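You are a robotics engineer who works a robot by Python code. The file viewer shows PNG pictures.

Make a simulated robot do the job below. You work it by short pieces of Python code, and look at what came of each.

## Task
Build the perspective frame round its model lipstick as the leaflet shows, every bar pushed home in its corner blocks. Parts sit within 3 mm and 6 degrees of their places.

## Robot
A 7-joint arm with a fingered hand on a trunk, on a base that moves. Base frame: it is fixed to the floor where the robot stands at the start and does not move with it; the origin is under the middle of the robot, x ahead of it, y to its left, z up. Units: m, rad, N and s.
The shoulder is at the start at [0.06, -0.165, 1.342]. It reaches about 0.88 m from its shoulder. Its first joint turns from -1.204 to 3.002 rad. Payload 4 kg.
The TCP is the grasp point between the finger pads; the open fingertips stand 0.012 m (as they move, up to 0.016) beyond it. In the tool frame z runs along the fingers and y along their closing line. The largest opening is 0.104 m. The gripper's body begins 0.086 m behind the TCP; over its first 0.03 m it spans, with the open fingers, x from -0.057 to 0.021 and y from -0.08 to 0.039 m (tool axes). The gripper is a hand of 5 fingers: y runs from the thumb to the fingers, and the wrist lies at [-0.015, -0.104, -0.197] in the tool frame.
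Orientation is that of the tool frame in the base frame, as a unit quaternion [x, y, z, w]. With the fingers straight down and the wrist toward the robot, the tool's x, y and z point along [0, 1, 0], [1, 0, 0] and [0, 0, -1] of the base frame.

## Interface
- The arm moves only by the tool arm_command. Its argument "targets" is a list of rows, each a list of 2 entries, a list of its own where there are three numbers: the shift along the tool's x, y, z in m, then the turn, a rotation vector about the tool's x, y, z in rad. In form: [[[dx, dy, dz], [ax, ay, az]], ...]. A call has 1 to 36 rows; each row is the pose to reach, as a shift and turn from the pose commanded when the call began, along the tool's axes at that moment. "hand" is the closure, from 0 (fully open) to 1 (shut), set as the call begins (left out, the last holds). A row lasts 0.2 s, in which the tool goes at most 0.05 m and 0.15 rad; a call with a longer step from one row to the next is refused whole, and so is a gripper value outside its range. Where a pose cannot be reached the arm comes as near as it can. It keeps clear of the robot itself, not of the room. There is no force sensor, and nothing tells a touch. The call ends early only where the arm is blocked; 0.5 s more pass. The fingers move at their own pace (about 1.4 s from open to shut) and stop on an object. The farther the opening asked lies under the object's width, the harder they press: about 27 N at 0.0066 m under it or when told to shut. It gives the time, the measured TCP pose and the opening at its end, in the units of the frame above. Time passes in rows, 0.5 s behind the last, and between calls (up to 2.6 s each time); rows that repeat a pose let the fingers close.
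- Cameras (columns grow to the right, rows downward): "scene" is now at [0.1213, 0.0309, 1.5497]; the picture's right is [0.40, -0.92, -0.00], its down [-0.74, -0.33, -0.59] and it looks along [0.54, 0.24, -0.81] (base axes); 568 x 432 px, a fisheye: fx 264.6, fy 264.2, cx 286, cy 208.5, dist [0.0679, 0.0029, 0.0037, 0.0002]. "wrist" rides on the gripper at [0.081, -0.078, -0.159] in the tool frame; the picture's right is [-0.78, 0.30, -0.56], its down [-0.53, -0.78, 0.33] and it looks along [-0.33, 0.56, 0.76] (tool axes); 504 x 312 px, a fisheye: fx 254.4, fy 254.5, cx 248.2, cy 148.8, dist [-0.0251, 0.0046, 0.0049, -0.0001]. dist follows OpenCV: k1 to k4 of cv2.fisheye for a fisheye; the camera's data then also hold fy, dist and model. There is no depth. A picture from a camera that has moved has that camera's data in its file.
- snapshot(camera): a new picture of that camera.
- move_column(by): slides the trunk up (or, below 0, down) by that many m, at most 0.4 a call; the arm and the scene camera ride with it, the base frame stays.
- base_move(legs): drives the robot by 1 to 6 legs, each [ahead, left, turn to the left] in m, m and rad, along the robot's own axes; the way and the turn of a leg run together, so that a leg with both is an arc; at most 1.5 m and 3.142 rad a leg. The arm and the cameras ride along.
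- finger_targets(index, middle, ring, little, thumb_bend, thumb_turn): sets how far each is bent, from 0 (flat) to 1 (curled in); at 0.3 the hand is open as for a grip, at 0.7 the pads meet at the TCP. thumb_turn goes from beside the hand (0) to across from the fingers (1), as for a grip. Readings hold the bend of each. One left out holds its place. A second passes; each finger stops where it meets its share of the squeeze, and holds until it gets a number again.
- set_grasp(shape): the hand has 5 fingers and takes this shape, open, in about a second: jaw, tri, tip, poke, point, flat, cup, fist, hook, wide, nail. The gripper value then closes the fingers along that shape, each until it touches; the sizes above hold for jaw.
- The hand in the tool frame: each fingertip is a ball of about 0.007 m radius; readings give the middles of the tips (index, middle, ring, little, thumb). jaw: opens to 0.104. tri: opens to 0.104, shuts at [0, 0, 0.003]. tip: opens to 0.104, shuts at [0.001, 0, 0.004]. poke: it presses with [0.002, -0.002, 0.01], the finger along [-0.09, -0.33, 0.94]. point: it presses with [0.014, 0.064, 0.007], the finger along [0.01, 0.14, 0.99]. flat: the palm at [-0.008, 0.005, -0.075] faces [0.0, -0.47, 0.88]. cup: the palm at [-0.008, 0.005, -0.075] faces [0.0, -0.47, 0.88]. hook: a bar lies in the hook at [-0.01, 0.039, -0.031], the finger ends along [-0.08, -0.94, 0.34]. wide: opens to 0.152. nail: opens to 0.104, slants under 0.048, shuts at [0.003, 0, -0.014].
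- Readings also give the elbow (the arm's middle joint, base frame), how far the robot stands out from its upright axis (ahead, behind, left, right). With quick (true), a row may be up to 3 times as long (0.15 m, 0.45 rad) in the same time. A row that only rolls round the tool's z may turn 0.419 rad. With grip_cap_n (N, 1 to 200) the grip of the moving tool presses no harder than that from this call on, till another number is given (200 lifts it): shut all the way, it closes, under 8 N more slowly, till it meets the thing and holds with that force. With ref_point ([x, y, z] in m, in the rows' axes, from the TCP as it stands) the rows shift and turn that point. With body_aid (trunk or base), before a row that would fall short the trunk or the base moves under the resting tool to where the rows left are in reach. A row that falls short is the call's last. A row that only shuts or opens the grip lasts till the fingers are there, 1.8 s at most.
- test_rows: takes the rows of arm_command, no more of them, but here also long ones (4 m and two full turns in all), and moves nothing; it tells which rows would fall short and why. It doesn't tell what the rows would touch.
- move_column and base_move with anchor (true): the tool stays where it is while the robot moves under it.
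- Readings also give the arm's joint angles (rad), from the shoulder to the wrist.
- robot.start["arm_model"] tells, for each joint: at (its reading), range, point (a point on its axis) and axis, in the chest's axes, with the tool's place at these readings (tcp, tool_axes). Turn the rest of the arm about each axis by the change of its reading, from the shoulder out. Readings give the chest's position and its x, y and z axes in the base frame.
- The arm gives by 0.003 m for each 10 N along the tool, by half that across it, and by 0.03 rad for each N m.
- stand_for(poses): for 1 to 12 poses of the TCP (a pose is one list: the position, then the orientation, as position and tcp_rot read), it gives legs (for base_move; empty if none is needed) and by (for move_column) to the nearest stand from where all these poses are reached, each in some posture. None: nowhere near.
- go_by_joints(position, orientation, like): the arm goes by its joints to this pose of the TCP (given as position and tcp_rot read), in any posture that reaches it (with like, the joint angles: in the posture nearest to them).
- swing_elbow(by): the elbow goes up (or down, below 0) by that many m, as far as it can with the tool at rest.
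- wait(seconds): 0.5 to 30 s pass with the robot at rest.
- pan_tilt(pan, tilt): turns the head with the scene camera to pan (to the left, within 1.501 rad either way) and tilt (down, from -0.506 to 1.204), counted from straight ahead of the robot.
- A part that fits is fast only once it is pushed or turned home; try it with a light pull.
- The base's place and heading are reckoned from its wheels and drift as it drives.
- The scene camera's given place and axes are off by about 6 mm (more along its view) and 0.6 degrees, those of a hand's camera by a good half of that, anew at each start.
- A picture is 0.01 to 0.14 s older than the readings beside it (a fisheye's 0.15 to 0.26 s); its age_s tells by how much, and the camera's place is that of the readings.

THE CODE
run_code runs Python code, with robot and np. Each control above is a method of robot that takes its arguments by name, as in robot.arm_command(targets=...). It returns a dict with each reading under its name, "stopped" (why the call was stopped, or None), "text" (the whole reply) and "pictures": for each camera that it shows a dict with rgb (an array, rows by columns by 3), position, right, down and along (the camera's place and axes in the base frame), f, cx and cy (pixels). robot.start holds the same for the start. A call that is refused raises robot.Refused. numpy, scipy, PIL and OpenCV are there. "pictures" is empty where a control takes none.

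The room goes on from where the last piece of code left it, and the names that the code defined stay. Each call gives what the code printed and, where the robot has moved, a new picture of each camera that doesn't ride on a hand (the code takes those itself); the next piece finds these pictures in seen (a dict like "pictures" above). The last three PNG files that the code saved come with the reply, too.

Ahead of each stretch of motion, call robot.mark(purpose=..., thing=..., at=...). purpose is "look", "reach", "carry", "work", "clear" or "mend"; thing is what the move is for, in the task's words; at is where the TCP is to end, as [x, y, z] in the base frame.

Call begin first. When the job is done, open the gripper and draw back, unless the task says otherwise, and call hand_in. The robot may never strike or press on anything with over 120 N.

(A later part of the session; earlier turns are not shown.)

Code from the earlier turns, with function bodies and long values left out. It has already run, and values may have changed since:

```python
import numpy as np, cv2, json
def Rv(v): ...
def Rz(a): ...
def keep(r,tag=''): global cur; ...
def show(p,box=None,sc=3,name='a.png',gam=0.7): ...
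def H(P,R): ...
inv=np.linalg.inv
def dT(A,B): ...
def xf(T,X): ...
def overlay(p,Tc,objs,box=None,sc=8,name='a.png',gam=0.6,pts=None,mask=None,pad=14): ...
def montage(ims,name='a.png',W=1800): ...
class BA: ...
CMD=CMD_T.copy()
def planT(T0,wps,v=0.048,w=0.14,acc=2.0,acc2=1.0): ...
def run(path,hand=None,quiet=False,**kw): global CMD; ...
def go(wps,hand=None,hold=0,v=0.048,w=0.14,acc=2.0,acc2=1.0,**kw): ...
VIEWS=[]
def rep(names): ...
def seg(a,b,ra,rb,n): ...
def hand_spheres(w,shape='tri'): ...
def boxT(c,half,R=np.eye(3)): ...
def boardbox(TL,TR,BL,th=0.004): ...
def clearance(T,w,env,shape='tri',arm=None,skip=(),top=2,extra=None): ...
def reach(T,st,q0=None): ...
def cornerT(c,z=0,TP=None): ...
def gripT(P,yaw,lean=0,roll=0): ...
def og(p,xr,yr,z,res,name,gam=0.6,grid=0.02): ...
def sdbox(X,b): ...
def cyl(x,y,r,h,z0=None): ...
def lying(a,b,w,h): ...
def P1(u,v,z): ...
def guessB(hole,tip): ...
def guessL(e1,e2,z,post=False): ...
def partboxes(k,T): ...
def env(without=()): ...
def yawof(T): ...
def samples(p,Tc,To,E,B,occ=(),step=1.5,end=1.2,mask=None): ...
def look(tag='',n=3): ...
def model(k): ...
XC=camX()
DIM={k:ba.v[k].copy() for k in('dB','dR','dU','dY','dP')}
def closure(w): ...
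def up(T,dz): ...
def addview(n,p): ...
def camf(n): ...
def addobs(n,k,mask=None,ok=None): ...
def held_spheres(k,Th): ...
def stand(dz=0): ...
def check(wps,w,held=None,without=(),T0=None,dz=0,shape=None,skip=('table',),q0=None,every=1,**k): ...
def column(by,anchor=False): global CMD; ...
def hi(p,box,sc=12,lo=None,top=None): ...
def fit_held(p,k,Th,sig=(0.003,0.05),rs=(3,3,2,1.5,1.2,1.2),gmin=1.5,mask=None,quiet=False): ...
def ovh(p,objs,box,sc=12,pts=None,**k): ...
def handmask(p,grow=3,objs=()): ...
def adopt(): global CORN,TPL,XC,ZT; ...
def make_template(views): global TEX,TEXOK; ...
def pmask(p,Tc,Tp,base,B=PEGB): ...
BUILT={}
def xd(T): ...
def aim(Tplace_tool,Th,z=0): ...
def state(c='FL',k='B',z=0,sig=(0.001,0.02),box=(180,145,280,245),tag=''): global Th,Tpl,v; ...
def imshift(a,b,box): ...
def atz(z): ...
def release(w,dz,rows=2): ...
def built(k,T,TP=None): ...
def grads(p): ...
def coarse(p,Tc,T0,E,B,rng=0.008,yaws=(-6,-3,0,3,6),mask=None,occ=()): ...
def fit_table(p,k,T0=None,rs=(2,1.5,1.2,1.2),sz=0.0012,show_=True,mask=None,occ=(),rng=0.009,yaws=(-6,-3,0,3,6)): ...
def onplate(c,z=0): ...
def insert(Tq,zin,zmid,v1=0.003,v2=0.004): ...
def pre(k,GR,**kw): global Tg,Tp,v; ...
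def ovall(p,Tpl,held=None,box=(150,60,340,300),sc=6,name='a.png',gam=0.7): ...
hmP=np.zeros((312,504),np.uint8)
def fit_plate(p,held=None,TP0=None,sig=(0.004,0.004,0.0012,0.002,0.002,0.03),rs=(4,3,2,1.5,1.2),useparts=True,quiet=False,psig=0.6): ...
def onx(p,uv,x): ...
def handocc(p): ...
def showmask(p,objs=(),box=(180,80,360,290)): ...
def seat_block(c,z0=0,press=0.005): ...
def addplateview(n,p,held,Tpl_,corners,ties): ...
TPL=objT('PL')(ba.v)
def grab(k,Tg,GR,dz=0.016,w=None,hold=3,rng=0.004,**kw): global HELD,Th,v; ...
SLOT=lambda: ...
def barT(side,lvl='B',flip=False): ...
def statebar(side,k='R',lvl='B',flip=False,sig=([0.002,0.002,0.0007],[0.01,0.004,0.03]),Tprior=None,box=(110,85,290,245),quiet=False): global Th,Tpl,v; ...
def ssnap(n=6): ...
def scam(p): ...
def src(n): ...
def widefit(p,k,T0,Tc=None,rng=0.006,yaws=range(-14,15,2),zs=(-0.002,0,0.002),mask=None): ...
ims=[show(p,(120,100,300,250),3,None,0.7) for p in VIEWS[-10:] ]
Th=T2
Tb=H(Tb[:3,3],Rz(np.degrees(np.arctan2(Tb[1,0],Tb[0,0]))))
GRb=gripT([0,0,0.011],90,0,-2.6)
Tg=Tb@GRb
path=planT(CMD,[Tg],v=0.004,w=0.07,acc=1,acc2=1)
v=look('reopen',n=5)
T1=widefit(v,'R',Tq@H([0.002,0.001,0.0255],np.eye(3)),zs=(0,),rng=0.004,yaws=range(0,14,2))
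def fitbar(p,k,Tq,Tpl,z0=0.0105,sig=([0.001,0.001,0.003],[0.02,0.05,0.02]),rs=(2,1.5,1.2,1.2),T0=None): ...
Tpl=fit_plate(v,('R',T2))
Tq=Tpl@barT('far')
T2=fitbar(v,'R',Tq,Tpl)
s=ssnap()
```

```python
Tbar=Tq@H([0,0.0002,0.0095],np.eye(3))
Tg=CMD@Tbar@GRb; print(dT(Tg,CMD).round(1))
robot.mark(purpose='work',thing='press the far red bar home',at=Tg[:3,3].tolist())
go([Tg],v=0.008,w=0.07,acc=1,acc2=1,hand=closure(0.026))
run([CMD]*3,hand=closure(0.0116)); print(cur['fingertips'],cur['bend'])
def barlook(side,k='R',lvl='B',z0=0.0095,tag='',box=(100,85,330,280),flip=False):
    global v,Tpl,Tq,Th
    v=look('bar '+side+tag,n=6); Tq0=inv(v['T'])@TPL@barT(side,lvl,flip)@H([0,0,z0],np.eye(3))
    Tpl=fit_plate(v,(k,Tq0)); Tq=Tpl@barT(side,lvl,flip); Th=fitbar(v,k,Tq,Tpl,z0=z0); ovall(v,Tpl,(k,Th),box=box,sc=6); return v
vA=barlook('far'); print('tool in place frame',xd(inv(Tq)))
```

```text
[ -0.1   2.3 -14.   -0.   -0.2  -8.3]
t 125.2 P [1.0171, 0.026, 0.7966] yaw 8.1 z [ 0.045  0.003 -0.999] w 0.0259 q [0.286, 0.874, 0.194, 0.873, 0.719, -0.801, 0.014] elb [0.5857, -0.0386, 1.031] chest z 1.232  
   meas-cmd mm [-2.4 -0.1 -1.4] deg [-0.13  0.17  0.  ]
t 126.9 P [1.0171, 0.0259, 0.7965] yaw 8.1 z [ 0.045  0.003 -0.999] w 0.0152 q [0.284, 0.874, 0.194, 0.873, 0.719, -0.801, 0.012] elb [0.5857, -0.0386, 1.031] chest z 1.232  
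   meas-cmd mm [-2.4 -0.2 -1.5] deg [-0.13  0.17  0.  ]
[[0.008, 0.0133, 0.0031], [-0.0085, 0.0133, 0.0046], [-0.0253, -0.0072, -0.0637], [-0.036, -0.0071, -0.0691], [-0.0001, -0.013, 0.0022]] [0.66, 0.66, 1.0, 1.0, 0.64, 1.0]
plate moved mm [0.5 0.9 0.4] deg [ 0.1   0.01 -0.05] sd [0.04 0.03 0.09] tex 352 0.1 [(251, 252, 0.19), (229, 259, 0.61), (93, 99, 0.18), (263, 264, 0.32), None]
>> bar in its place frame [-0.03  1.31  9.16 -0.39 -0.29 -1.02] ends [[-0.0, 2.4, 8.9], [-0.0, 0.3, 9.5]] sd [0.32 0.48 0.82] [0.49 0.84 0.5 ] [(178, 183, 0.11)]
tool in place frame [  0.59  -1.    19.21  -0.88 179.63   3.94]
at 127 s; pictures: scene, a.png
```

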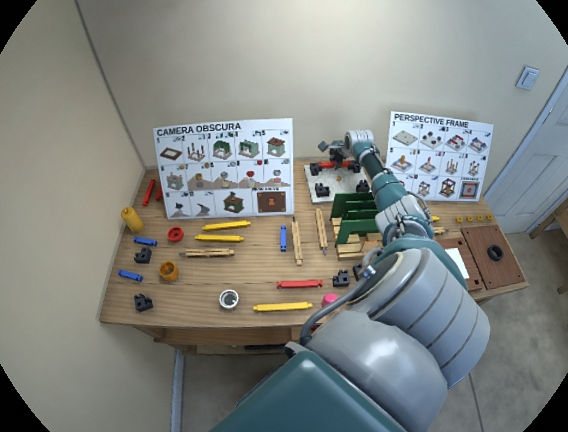

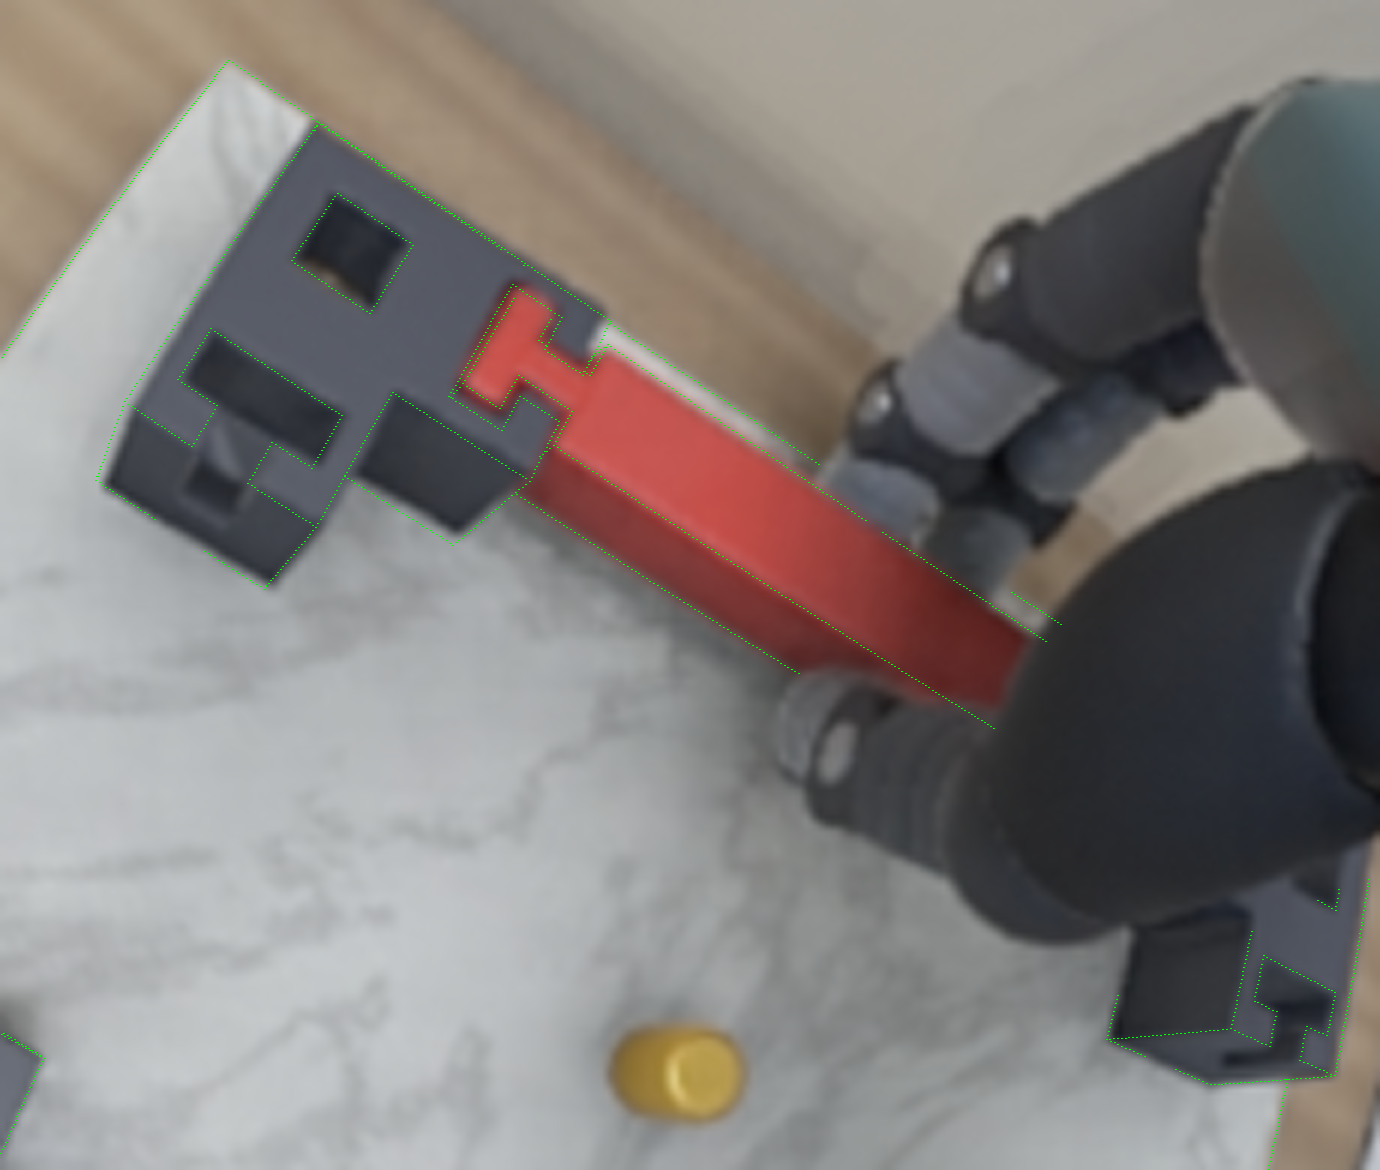

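```python
C0=CMD.copy()
go([up(CMD,-0.008)],v=0.003,acc=0.5,acc2=0.5,hold=1); print(cur['fingertips'],cur['bend'])
vB=barlook('far'); print('tool in place frame',xd(inv(Tq)))
montage([show(p,(150,115,225,185),11,None,0.6) for p in(vA,vB)],'b.png')
```

```text
t 128.4 P [1.0203, 0.0242, 0.7913] yaw 8.2 z [ 0.048  0.003 -0.999] w 0.0141 q [0.309, 0.867, 0.185, 0.836, 0.723, -0.78, -0.009] elb [0.5908, -0.0331, 1.0309] chest z 1.2322  
   meas-cmd mm [ 0.8 -1.9  1.3] deg [-0.12  0.01  0.08]
[[0.0086, 0.0129, 0.0033], [-0.0091, 0.0116, 0.0042], [-0.0248, -0.0047, -0.0659], [-0.0376, -0.0057, -0.0705], [-0.001, -0.0145, 0.0039]] [0.66, 0.66, 1.0, 1.0, 0.65, 1.0]
plate moved mm [ 0.3  0.  -0.2] deg [0.06 0.04 0.07] sd [0.04 0.03 0.09] tex 341 0.09 [(225, 226, 0.14), (189, 253, 0.41), (100, 105, 0.12), (247, 251, 0.32), None]
>> bar in its place frame [ 0.1   1.79  8.88  0.04  0.22 -0.35] ends [[0.1, 2.1, 9.1], [0.1, 1.4, 8.7]] sd [0.35 0.49 0.81] [0.49 0.89 0.52] [(181, 184, 0.13)]
tool in place frame [  0.95   0.55  15.74  -0.75 179.71   4.34]
at 128 s; pictures: scene, a.png, b.png
```

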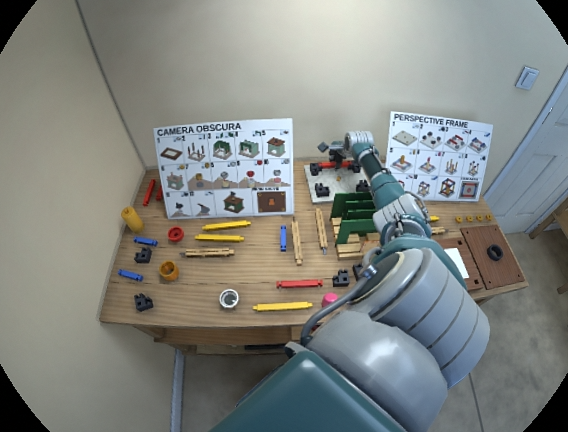

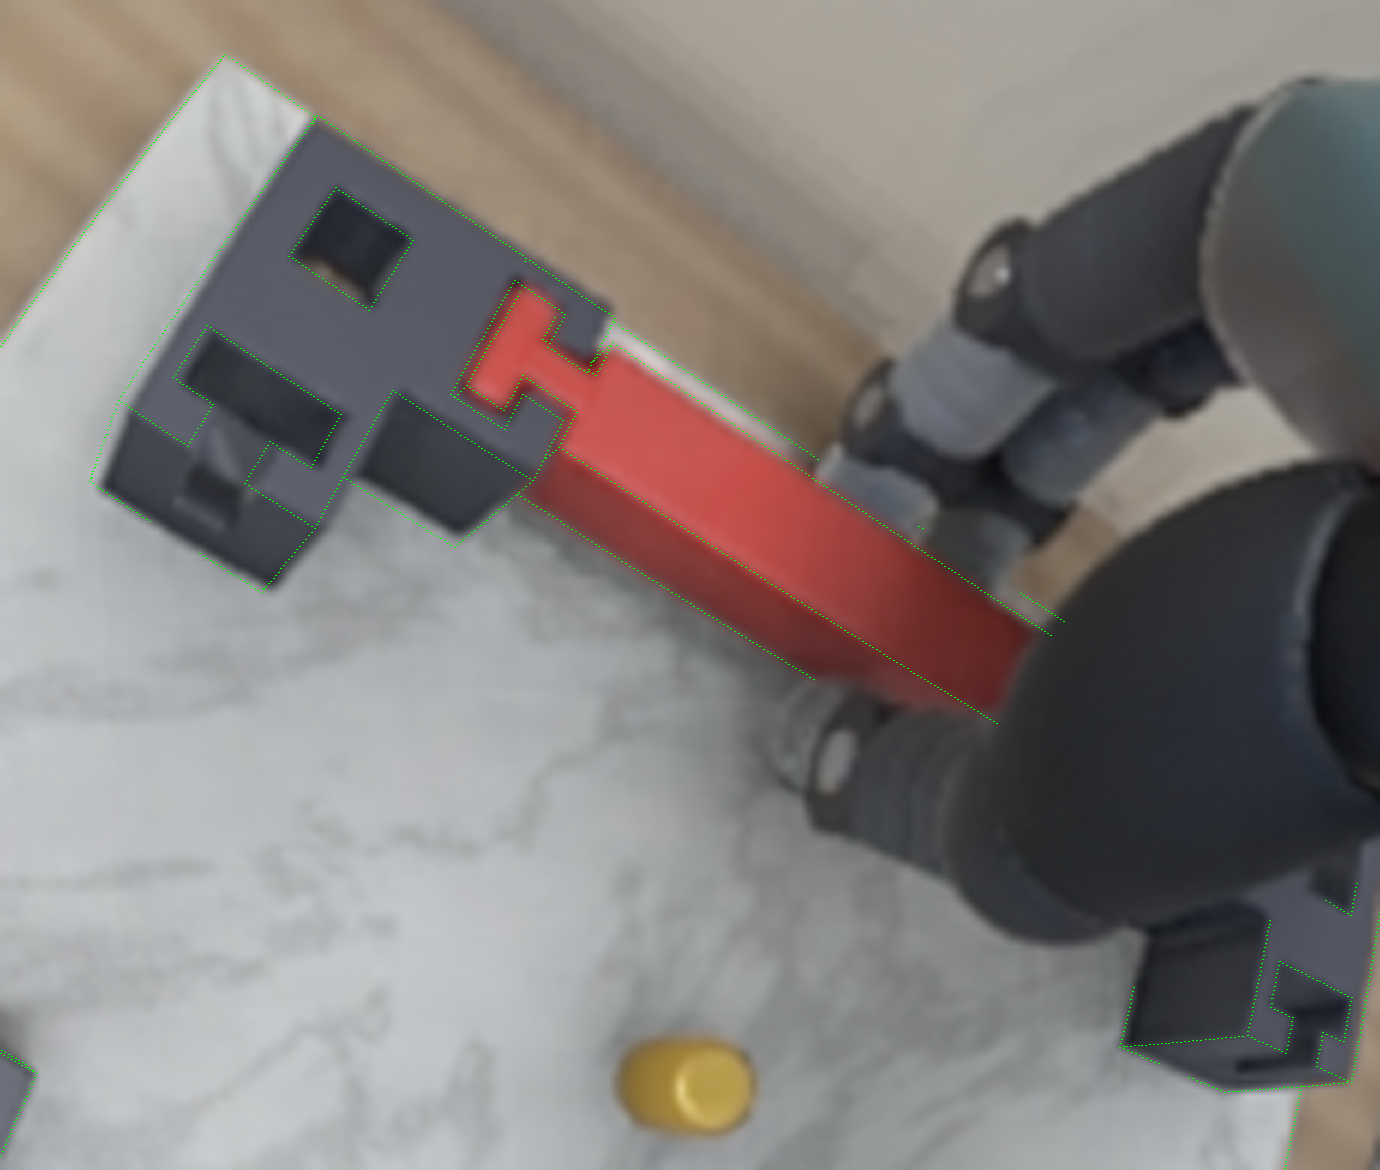

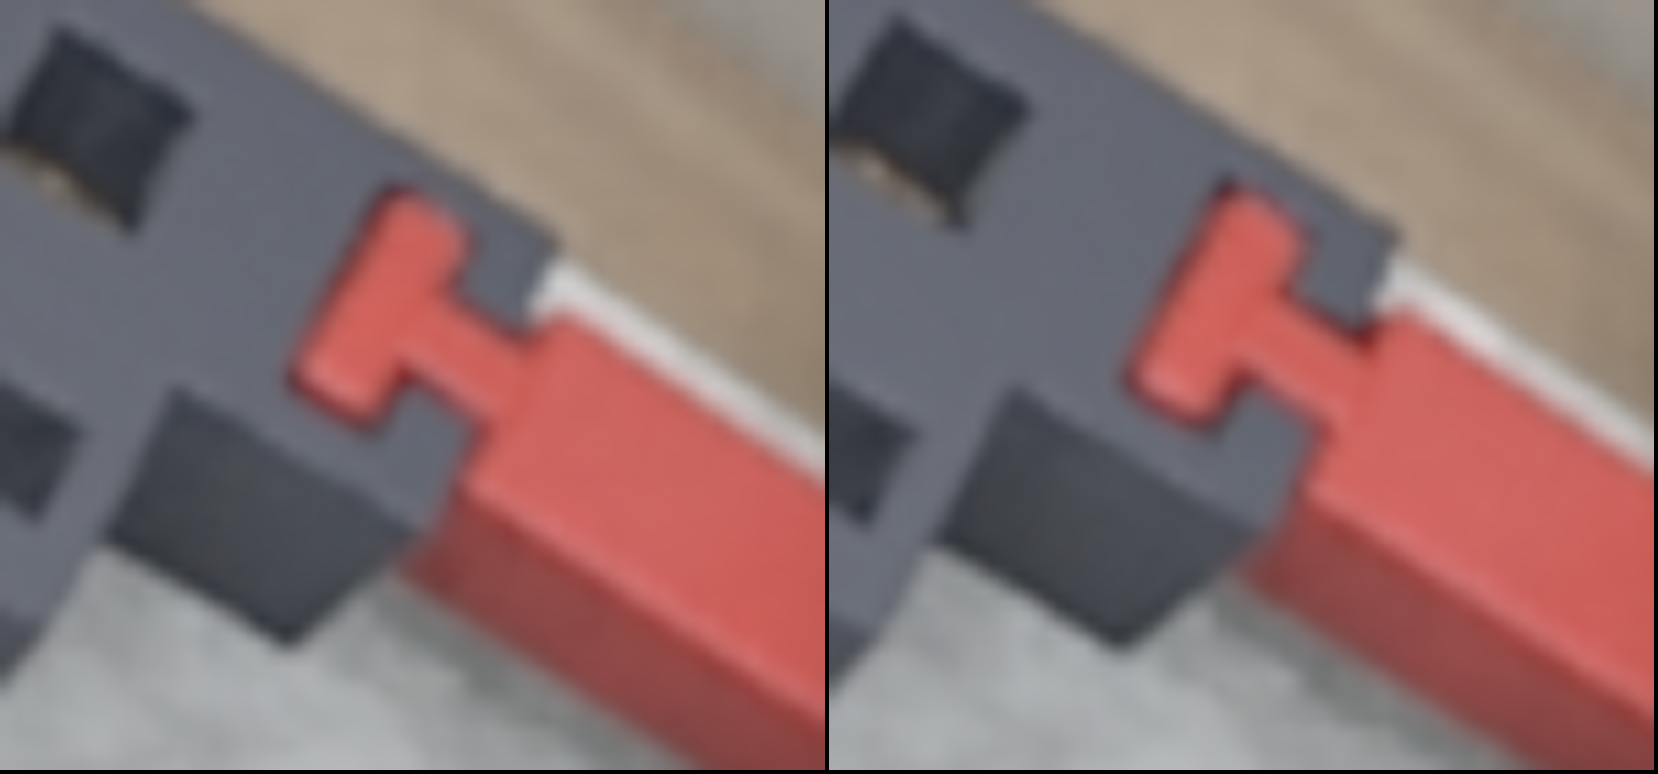

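```python
robot.mark(purpose='work',thing='light pull on the far red bar',at=up(CMD,0.008)[:3,3].tolist())
go([up(CMD,0.008)],v=0.003,acc=0.5,acc2=0.5,hold=1); print(cur['fingertips'],cur['bend'])
vC=barlook('far',z0=0.012); print('tool in place frame',xd(inv(Tq)))
montage([show(p,(115,95,225,195),7,None,0.6) for p in(vB,vC)],'b.png')
```

```text
t 129.9 P [1.018, 0.0254, 0.7966] yaw 8.3 z [ 0.042  0.003 -0.999] w 0.0139 q [0.29, 0.874, 0.192, 0.871, 0.717, -0.801, 0.014] elb [0.5865, -0.0369, 1.0296] chest z 1.2324  
   meas-cmd mm [-1.5 -0.7 -1.4] deg [-0.14  0.33  0.16]
[[0.0094, 0.0138, 0.0035], [-0.0091, 0.0116, 0.0042], [-0.0245, -0.0054, -0.0626], [-0.0364, -0.007, -0.0677], [-0.001, -0.0145, 0.0039]] [0.65, 0.66, 1.0, 1.0, 0.65, 1.0]
plate moved mm [-0.5  0.3 -0.1] deg [0.06 0.02 0.14] sd [0.04 0.03 0.09] tex 365 0.1 [(240, 258, 0.13), (195, 248, 0.61), (99, 101, 0.17), (253, 255, 0.31), None]
>> bar in its place frame [ 0.39  0.8  15.39  2.47 -4.43 -0.39] ends [[0.6, 1.3, 10.9], [0.2, 0.3, 19.9]] sd [0.21 0.59 0.91] [0.65 0.71 0.4 ] [(196, 199, 0.19)]
tool in place frame [  0.2   -0.25  19.62  -0.72 179.68   3.87]
at 130 s; pictures: scene, a.png, b.png
```

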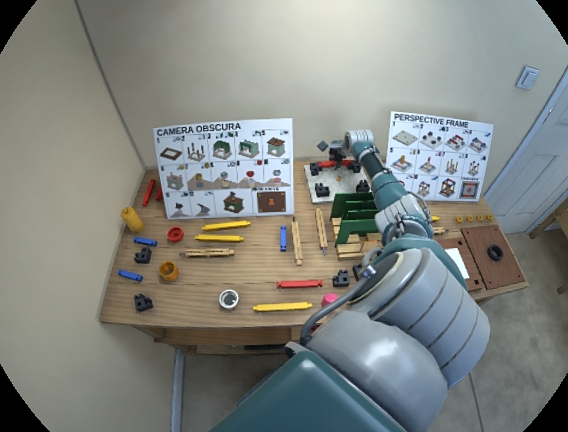

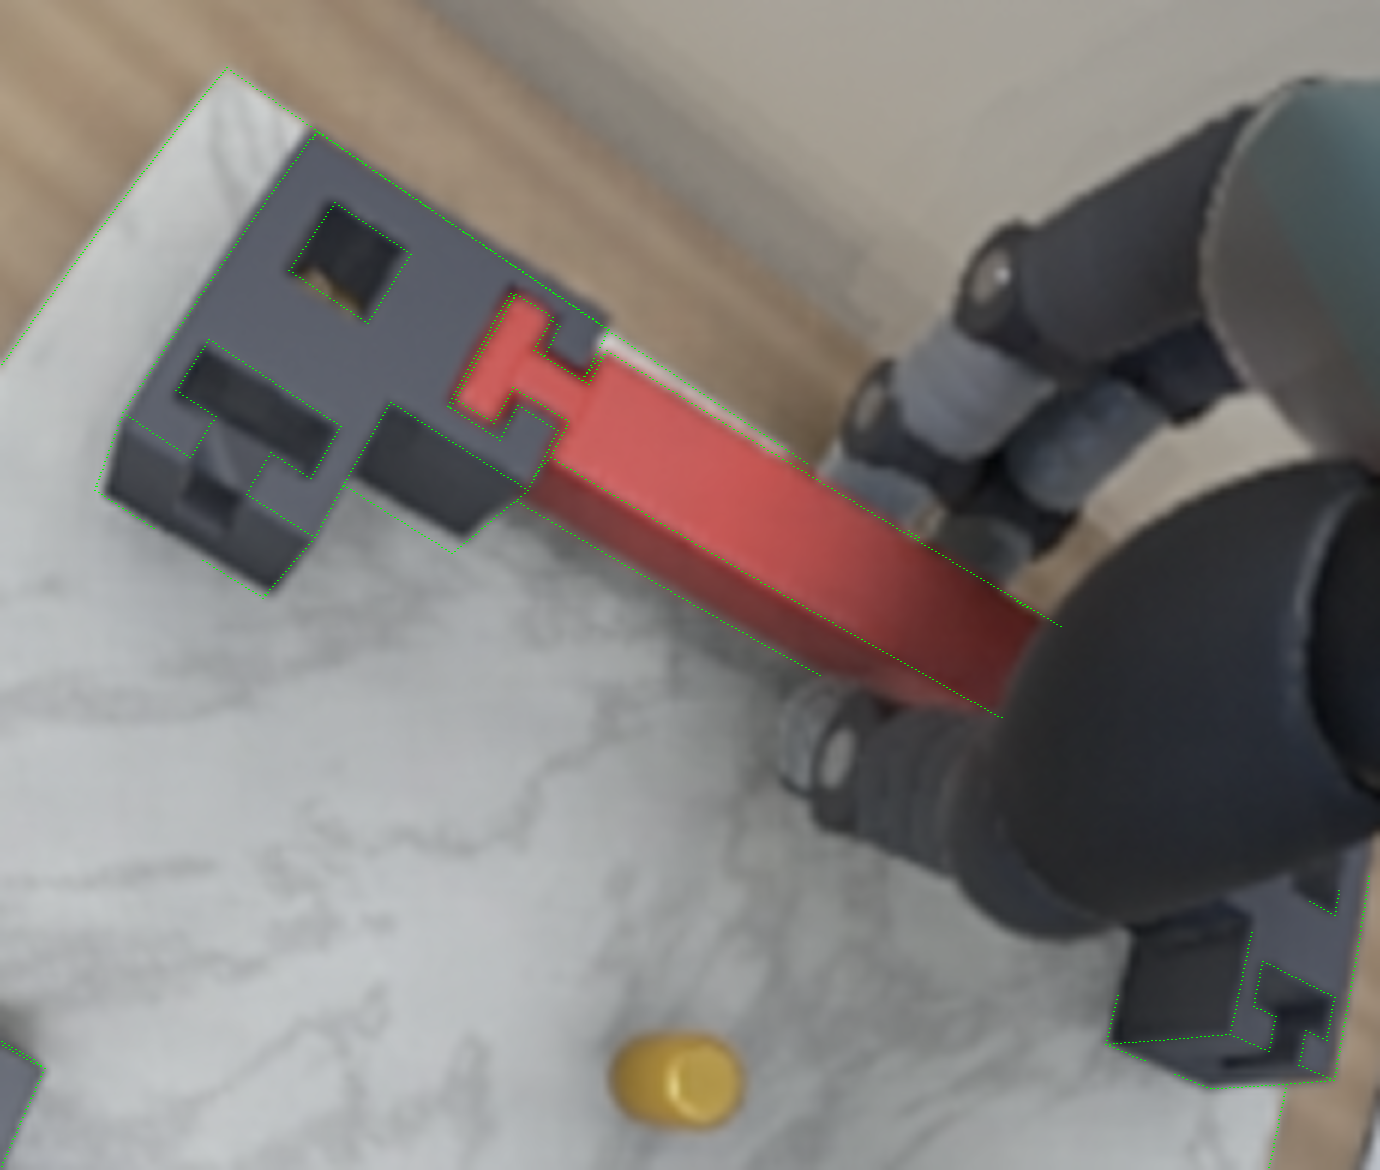

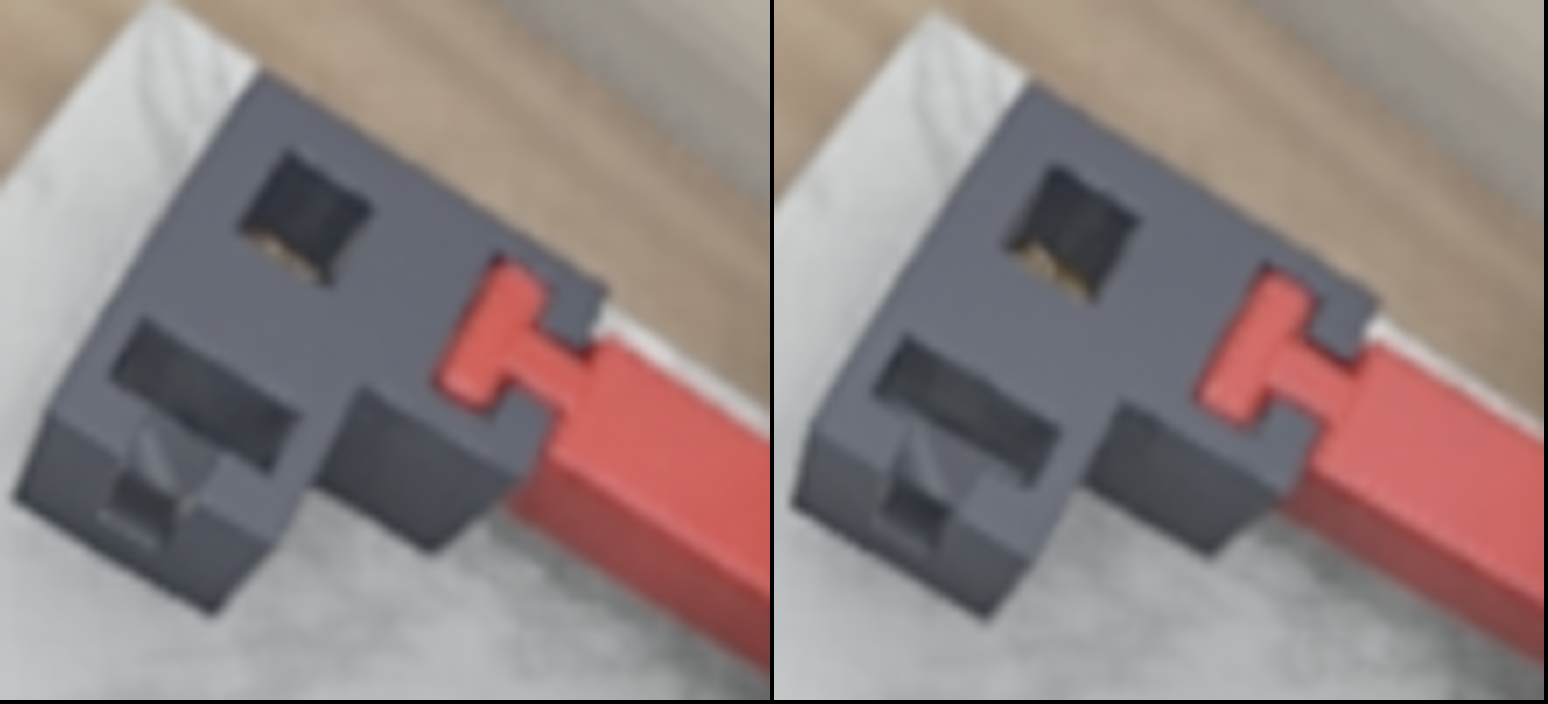

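```python
def fitpart(p,key,Tpl,occ=(),sig=([0.001,0.001,0.002],[0.05,0.05,0.05]),T0=None,rs=(2.5,2,1.5,1.2,1.2),quiet=False,gmin=1.5):
    k=key[0]; Tn=BUILT[key]; T0=Tpl@Tn if T0 is None else T0
    b=BA(); b.add('o',np.zeros(6),np.r_[sig[0],sig[1]]); E,B=model(k)
    f=lambda v:H(T0[:3,3]+T0[:3,:3]@v['o'][:3],T0[:3,:3]@Rv(v['o'][3:]))
    oc=[(Tpl@T,model(kk)[1]) for kk,T in BUILT.items() if kk[0] in 'BRUY' and kk!=key]+list(occ)
    b.edge(p,['o'],lambda v:XC,f,lambda v:(E,B),mask=hmP,gmin=gmin,occ=lambda v:oc); b.solve(rs); T=f(b.v)
    if not quiet: print(key,'vs BUILT',xd(inv(Tpl@Tn)@T),'sd',(b.sd('o')[:3]*1000).round(2),np.degrees(b.sd('o')[3:]).round(2),b.stats())
    return T
for p in (vA,vB,vC):
    Tq0=inv(p['T'])@TPL@barT('far')@H([0,0,0.0095],np.eye(3)); Tp_=fit_plate(p,('R',Tq0),useparts=False,quiet=True)
    Tb_=fitbar(p,'R',Tp_@barT('far'),Tp_,z0=0.012 if p is vC else 0.0095)
    A=fitpart(p,'BFL',Tp_,[(Tb_,model('R')[1])]); Bb=fitpart(p,'BFR',Tp_,[(Tb_,model('R')[1])])
    print('  bar in FL',xd(inv(A)@Tb_), 'left end',(xf(inv(A)@Tb_,np.array([[-0.059,0,0]]))*1000).round(1))
overlay(vC,XC,[(A,*model('B')),(Bb,*model('B')),(Tb_,*model('R'))],box=(100,85,330,280),sc=6,mask=hmP)
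s=ssnap(); show(s,(295,140,375,210),14,'c.png',0.7)
for k in BUILT: print(k,xd(BUILT[k]))
```

```text
>> bar in its place frame [ 0.03  1.22  9.39 -0.37 -0.27 -1.1 ] ends [[0.0, 2.3, 9.1], [0.0, 0.1, 9.7]] sd [0.32 0.48 0.82] [0.49 0.84 0.5 ] [(176, 183, 0.11)]
BFL vs BUILT [-0.32 -0.36 -0.11 -0.3  -0.17  2.38] sd [0.14 0.13 0.25] [0.27 0.18 0.14] [(295, 307, 0.13)]
BFR vs BUILT [-0.17  0.36 -0.02  0.13  0.16 -0.27] sd [0.65 0.25 0.58] [0.38 0.49 0.42] [(102, 106, 0.12)]
  bar in FL [ 2.66 80.4   9.85  0.23 -0.54 86.34] left end [[-1.1 21.5  9.3]]
>> bar in its place frame [ 0.1   1.76  8.97  0.03  0.23 -0.37] ends [[0.1, 2.1, 9.2], [0.1, 1.4, 8.7]] sd [0.35 0.49 0.81] [0.49 0.89 0.53] [(180, 183, 0.13)]
BFL vs BUILT [-0.35 -0.16 -0.01 -0.41  0.23  2.53] sd [0.14 0.12 0.24] [0.26 0.17 0.13] [(288, 312, 0.11)]
BFR vs BUILT [-0.21  0.03 -0.05  0.12  0.19 -0.52] sd [0.61 0.23 0.54] [0.36 0.46 0.4 ] [(108, 112, 0.11)]
  bar in FL [ 2.290e+00  8.027e+01  9.490e+00 -6.000e-02 -2.500e-01  8.692e+01] left end [[-0.9 21.4  9.4]]
>> bar in its place frame [ 0.35  0.8  15.48  2.47 -4.35 -0.36] ends [[0.5, 1.3, 11.0], [0.2, 0.3, 19.9]] sd [0.21 0.59 0.91] [0.65 0.72 0.41] [(195, 198, 0.19)]
BFL vs BUILT [-0.3  -0.03  2.19  1.47  3.15  1.73] sd [0.13 0.14 0.24] [0.29 0.18 0.14] [(299, 311, 0.11)]
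BFR vs BUILT [-0.08 -0.09 -0.08  0.1   0.11 -0.54] sd [0.66 0.25 0.59] [0.4  0.48 0.45] [(103, 108, 0.13)]
  bar in FL [ 1.45 80.77 11.18  1.64 -2.83 87.79] left end [[-0.8 21.9  8.2]]
BFL [ 6.0420e+01  8.0060e+01  1.2000e-01  0.0000e+00  0.0000e+00 -1.7975e+02]
BFR [ 60.67 -80.11  -0.     0.     0.    90.07]
BNL [-6.006e+01  8.035e+01  9.000e-02  0.000e+00  0.000e+00 -9.003e+01]
BNR [-59.74 -80.38   0.     0.     0.     0.69]
at 130 s; pictures: a.png, c.png
```

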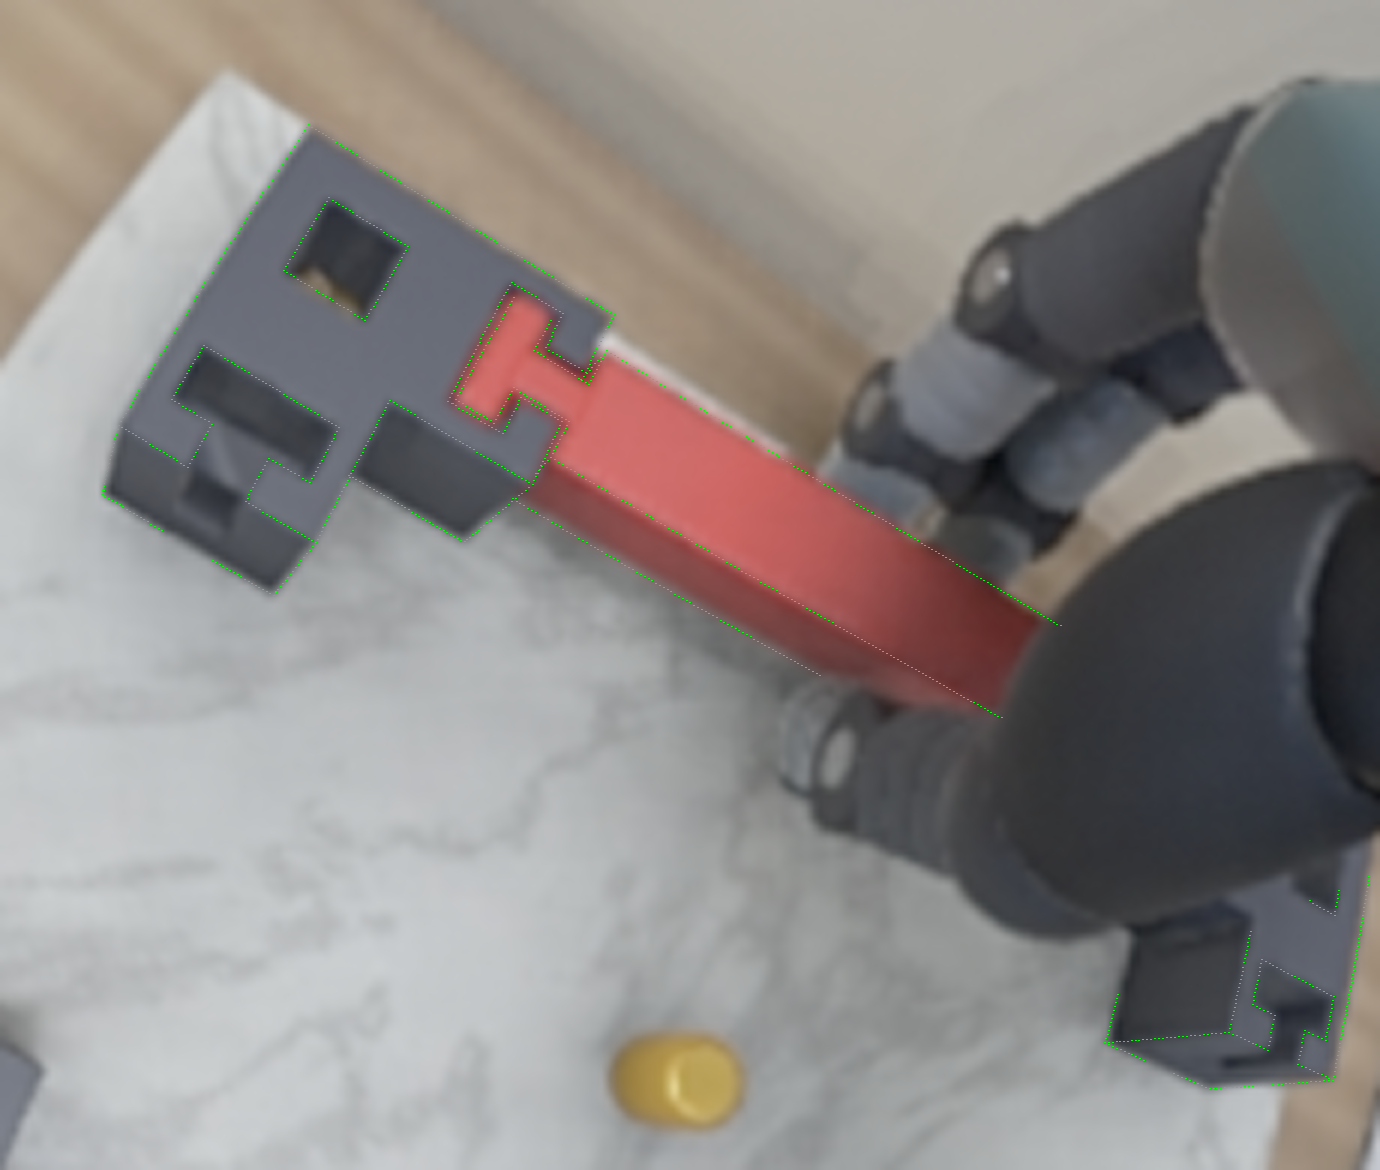

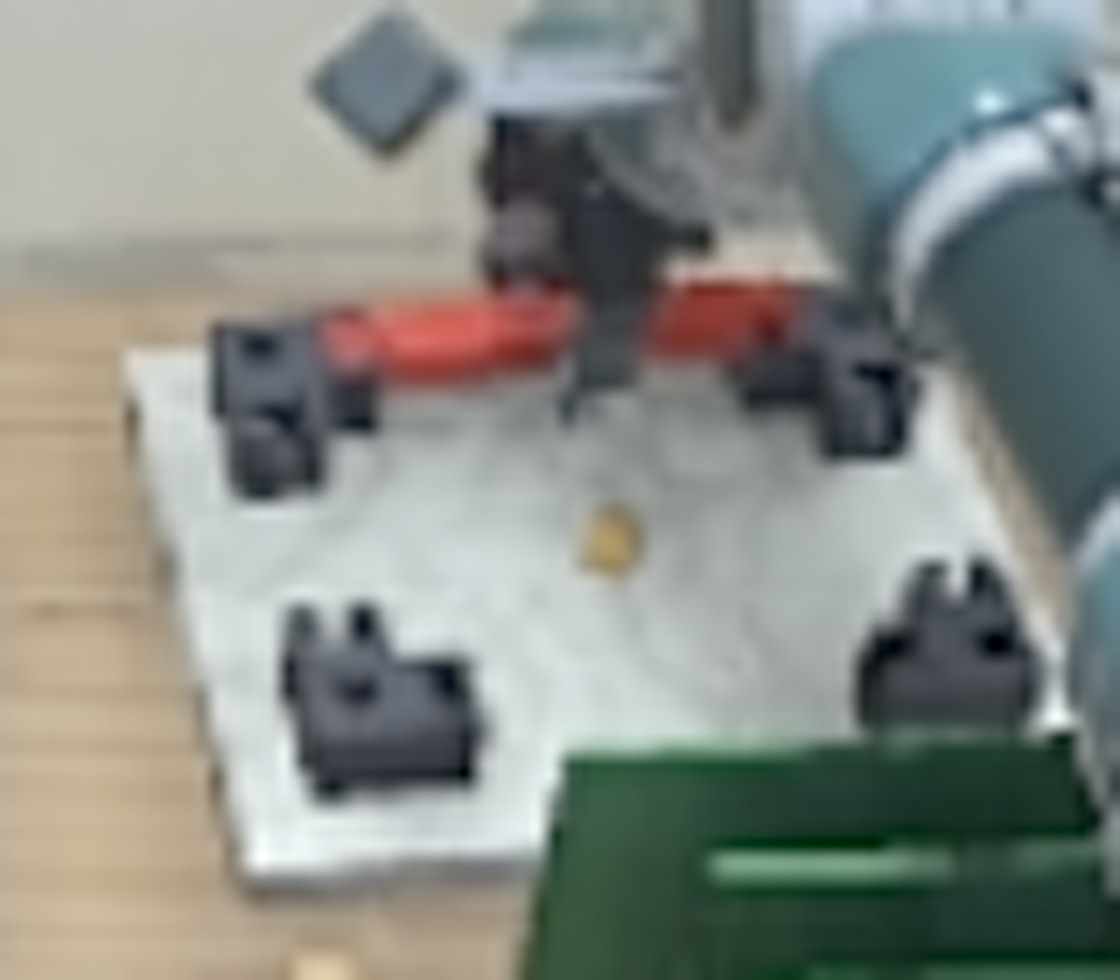

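```python
def stack(ps,box,sc=10):
    ims=[cv2.resize(p['avg'][box[1]:box[3],box[0]:box[2]],None,fx=sc,fy=sc,interpolation=cv2.INTER_CUBIC) for p in ps]
    return np.mean(ims,0)
def enh(im,lo=0.5,top=60):
    l=np.percentile(im,lo); t=np.percentile(im,top); x=np.maximum((im-l)/(t-l),0)
    return (255*np.where(x<1,0.8*x,0.8+0.2*(1-np.exp(-(x-1)/2)))).astype(np.uint8)
ims=[enh(stack([VIEWS[k]],(192,165,262,230),9)) for k in (18,21,24,27,30,33)]
montage(ims,'a.png',W=2000)
ims=[enh(stack([p],(112,135,165,190),11),top=70) for p in (VIEWS[41],vA,vC)]
montage(ims,'b.png',W=2000)
ims=[enh(stack([VIEWS[k]],(185,150,262,230),8),top=45) for k in (3,6,12,16)]
montage(ims,'c.png',W=1300)
```

```text
at 130 s; pictures: a.png, b.png, c.png
```

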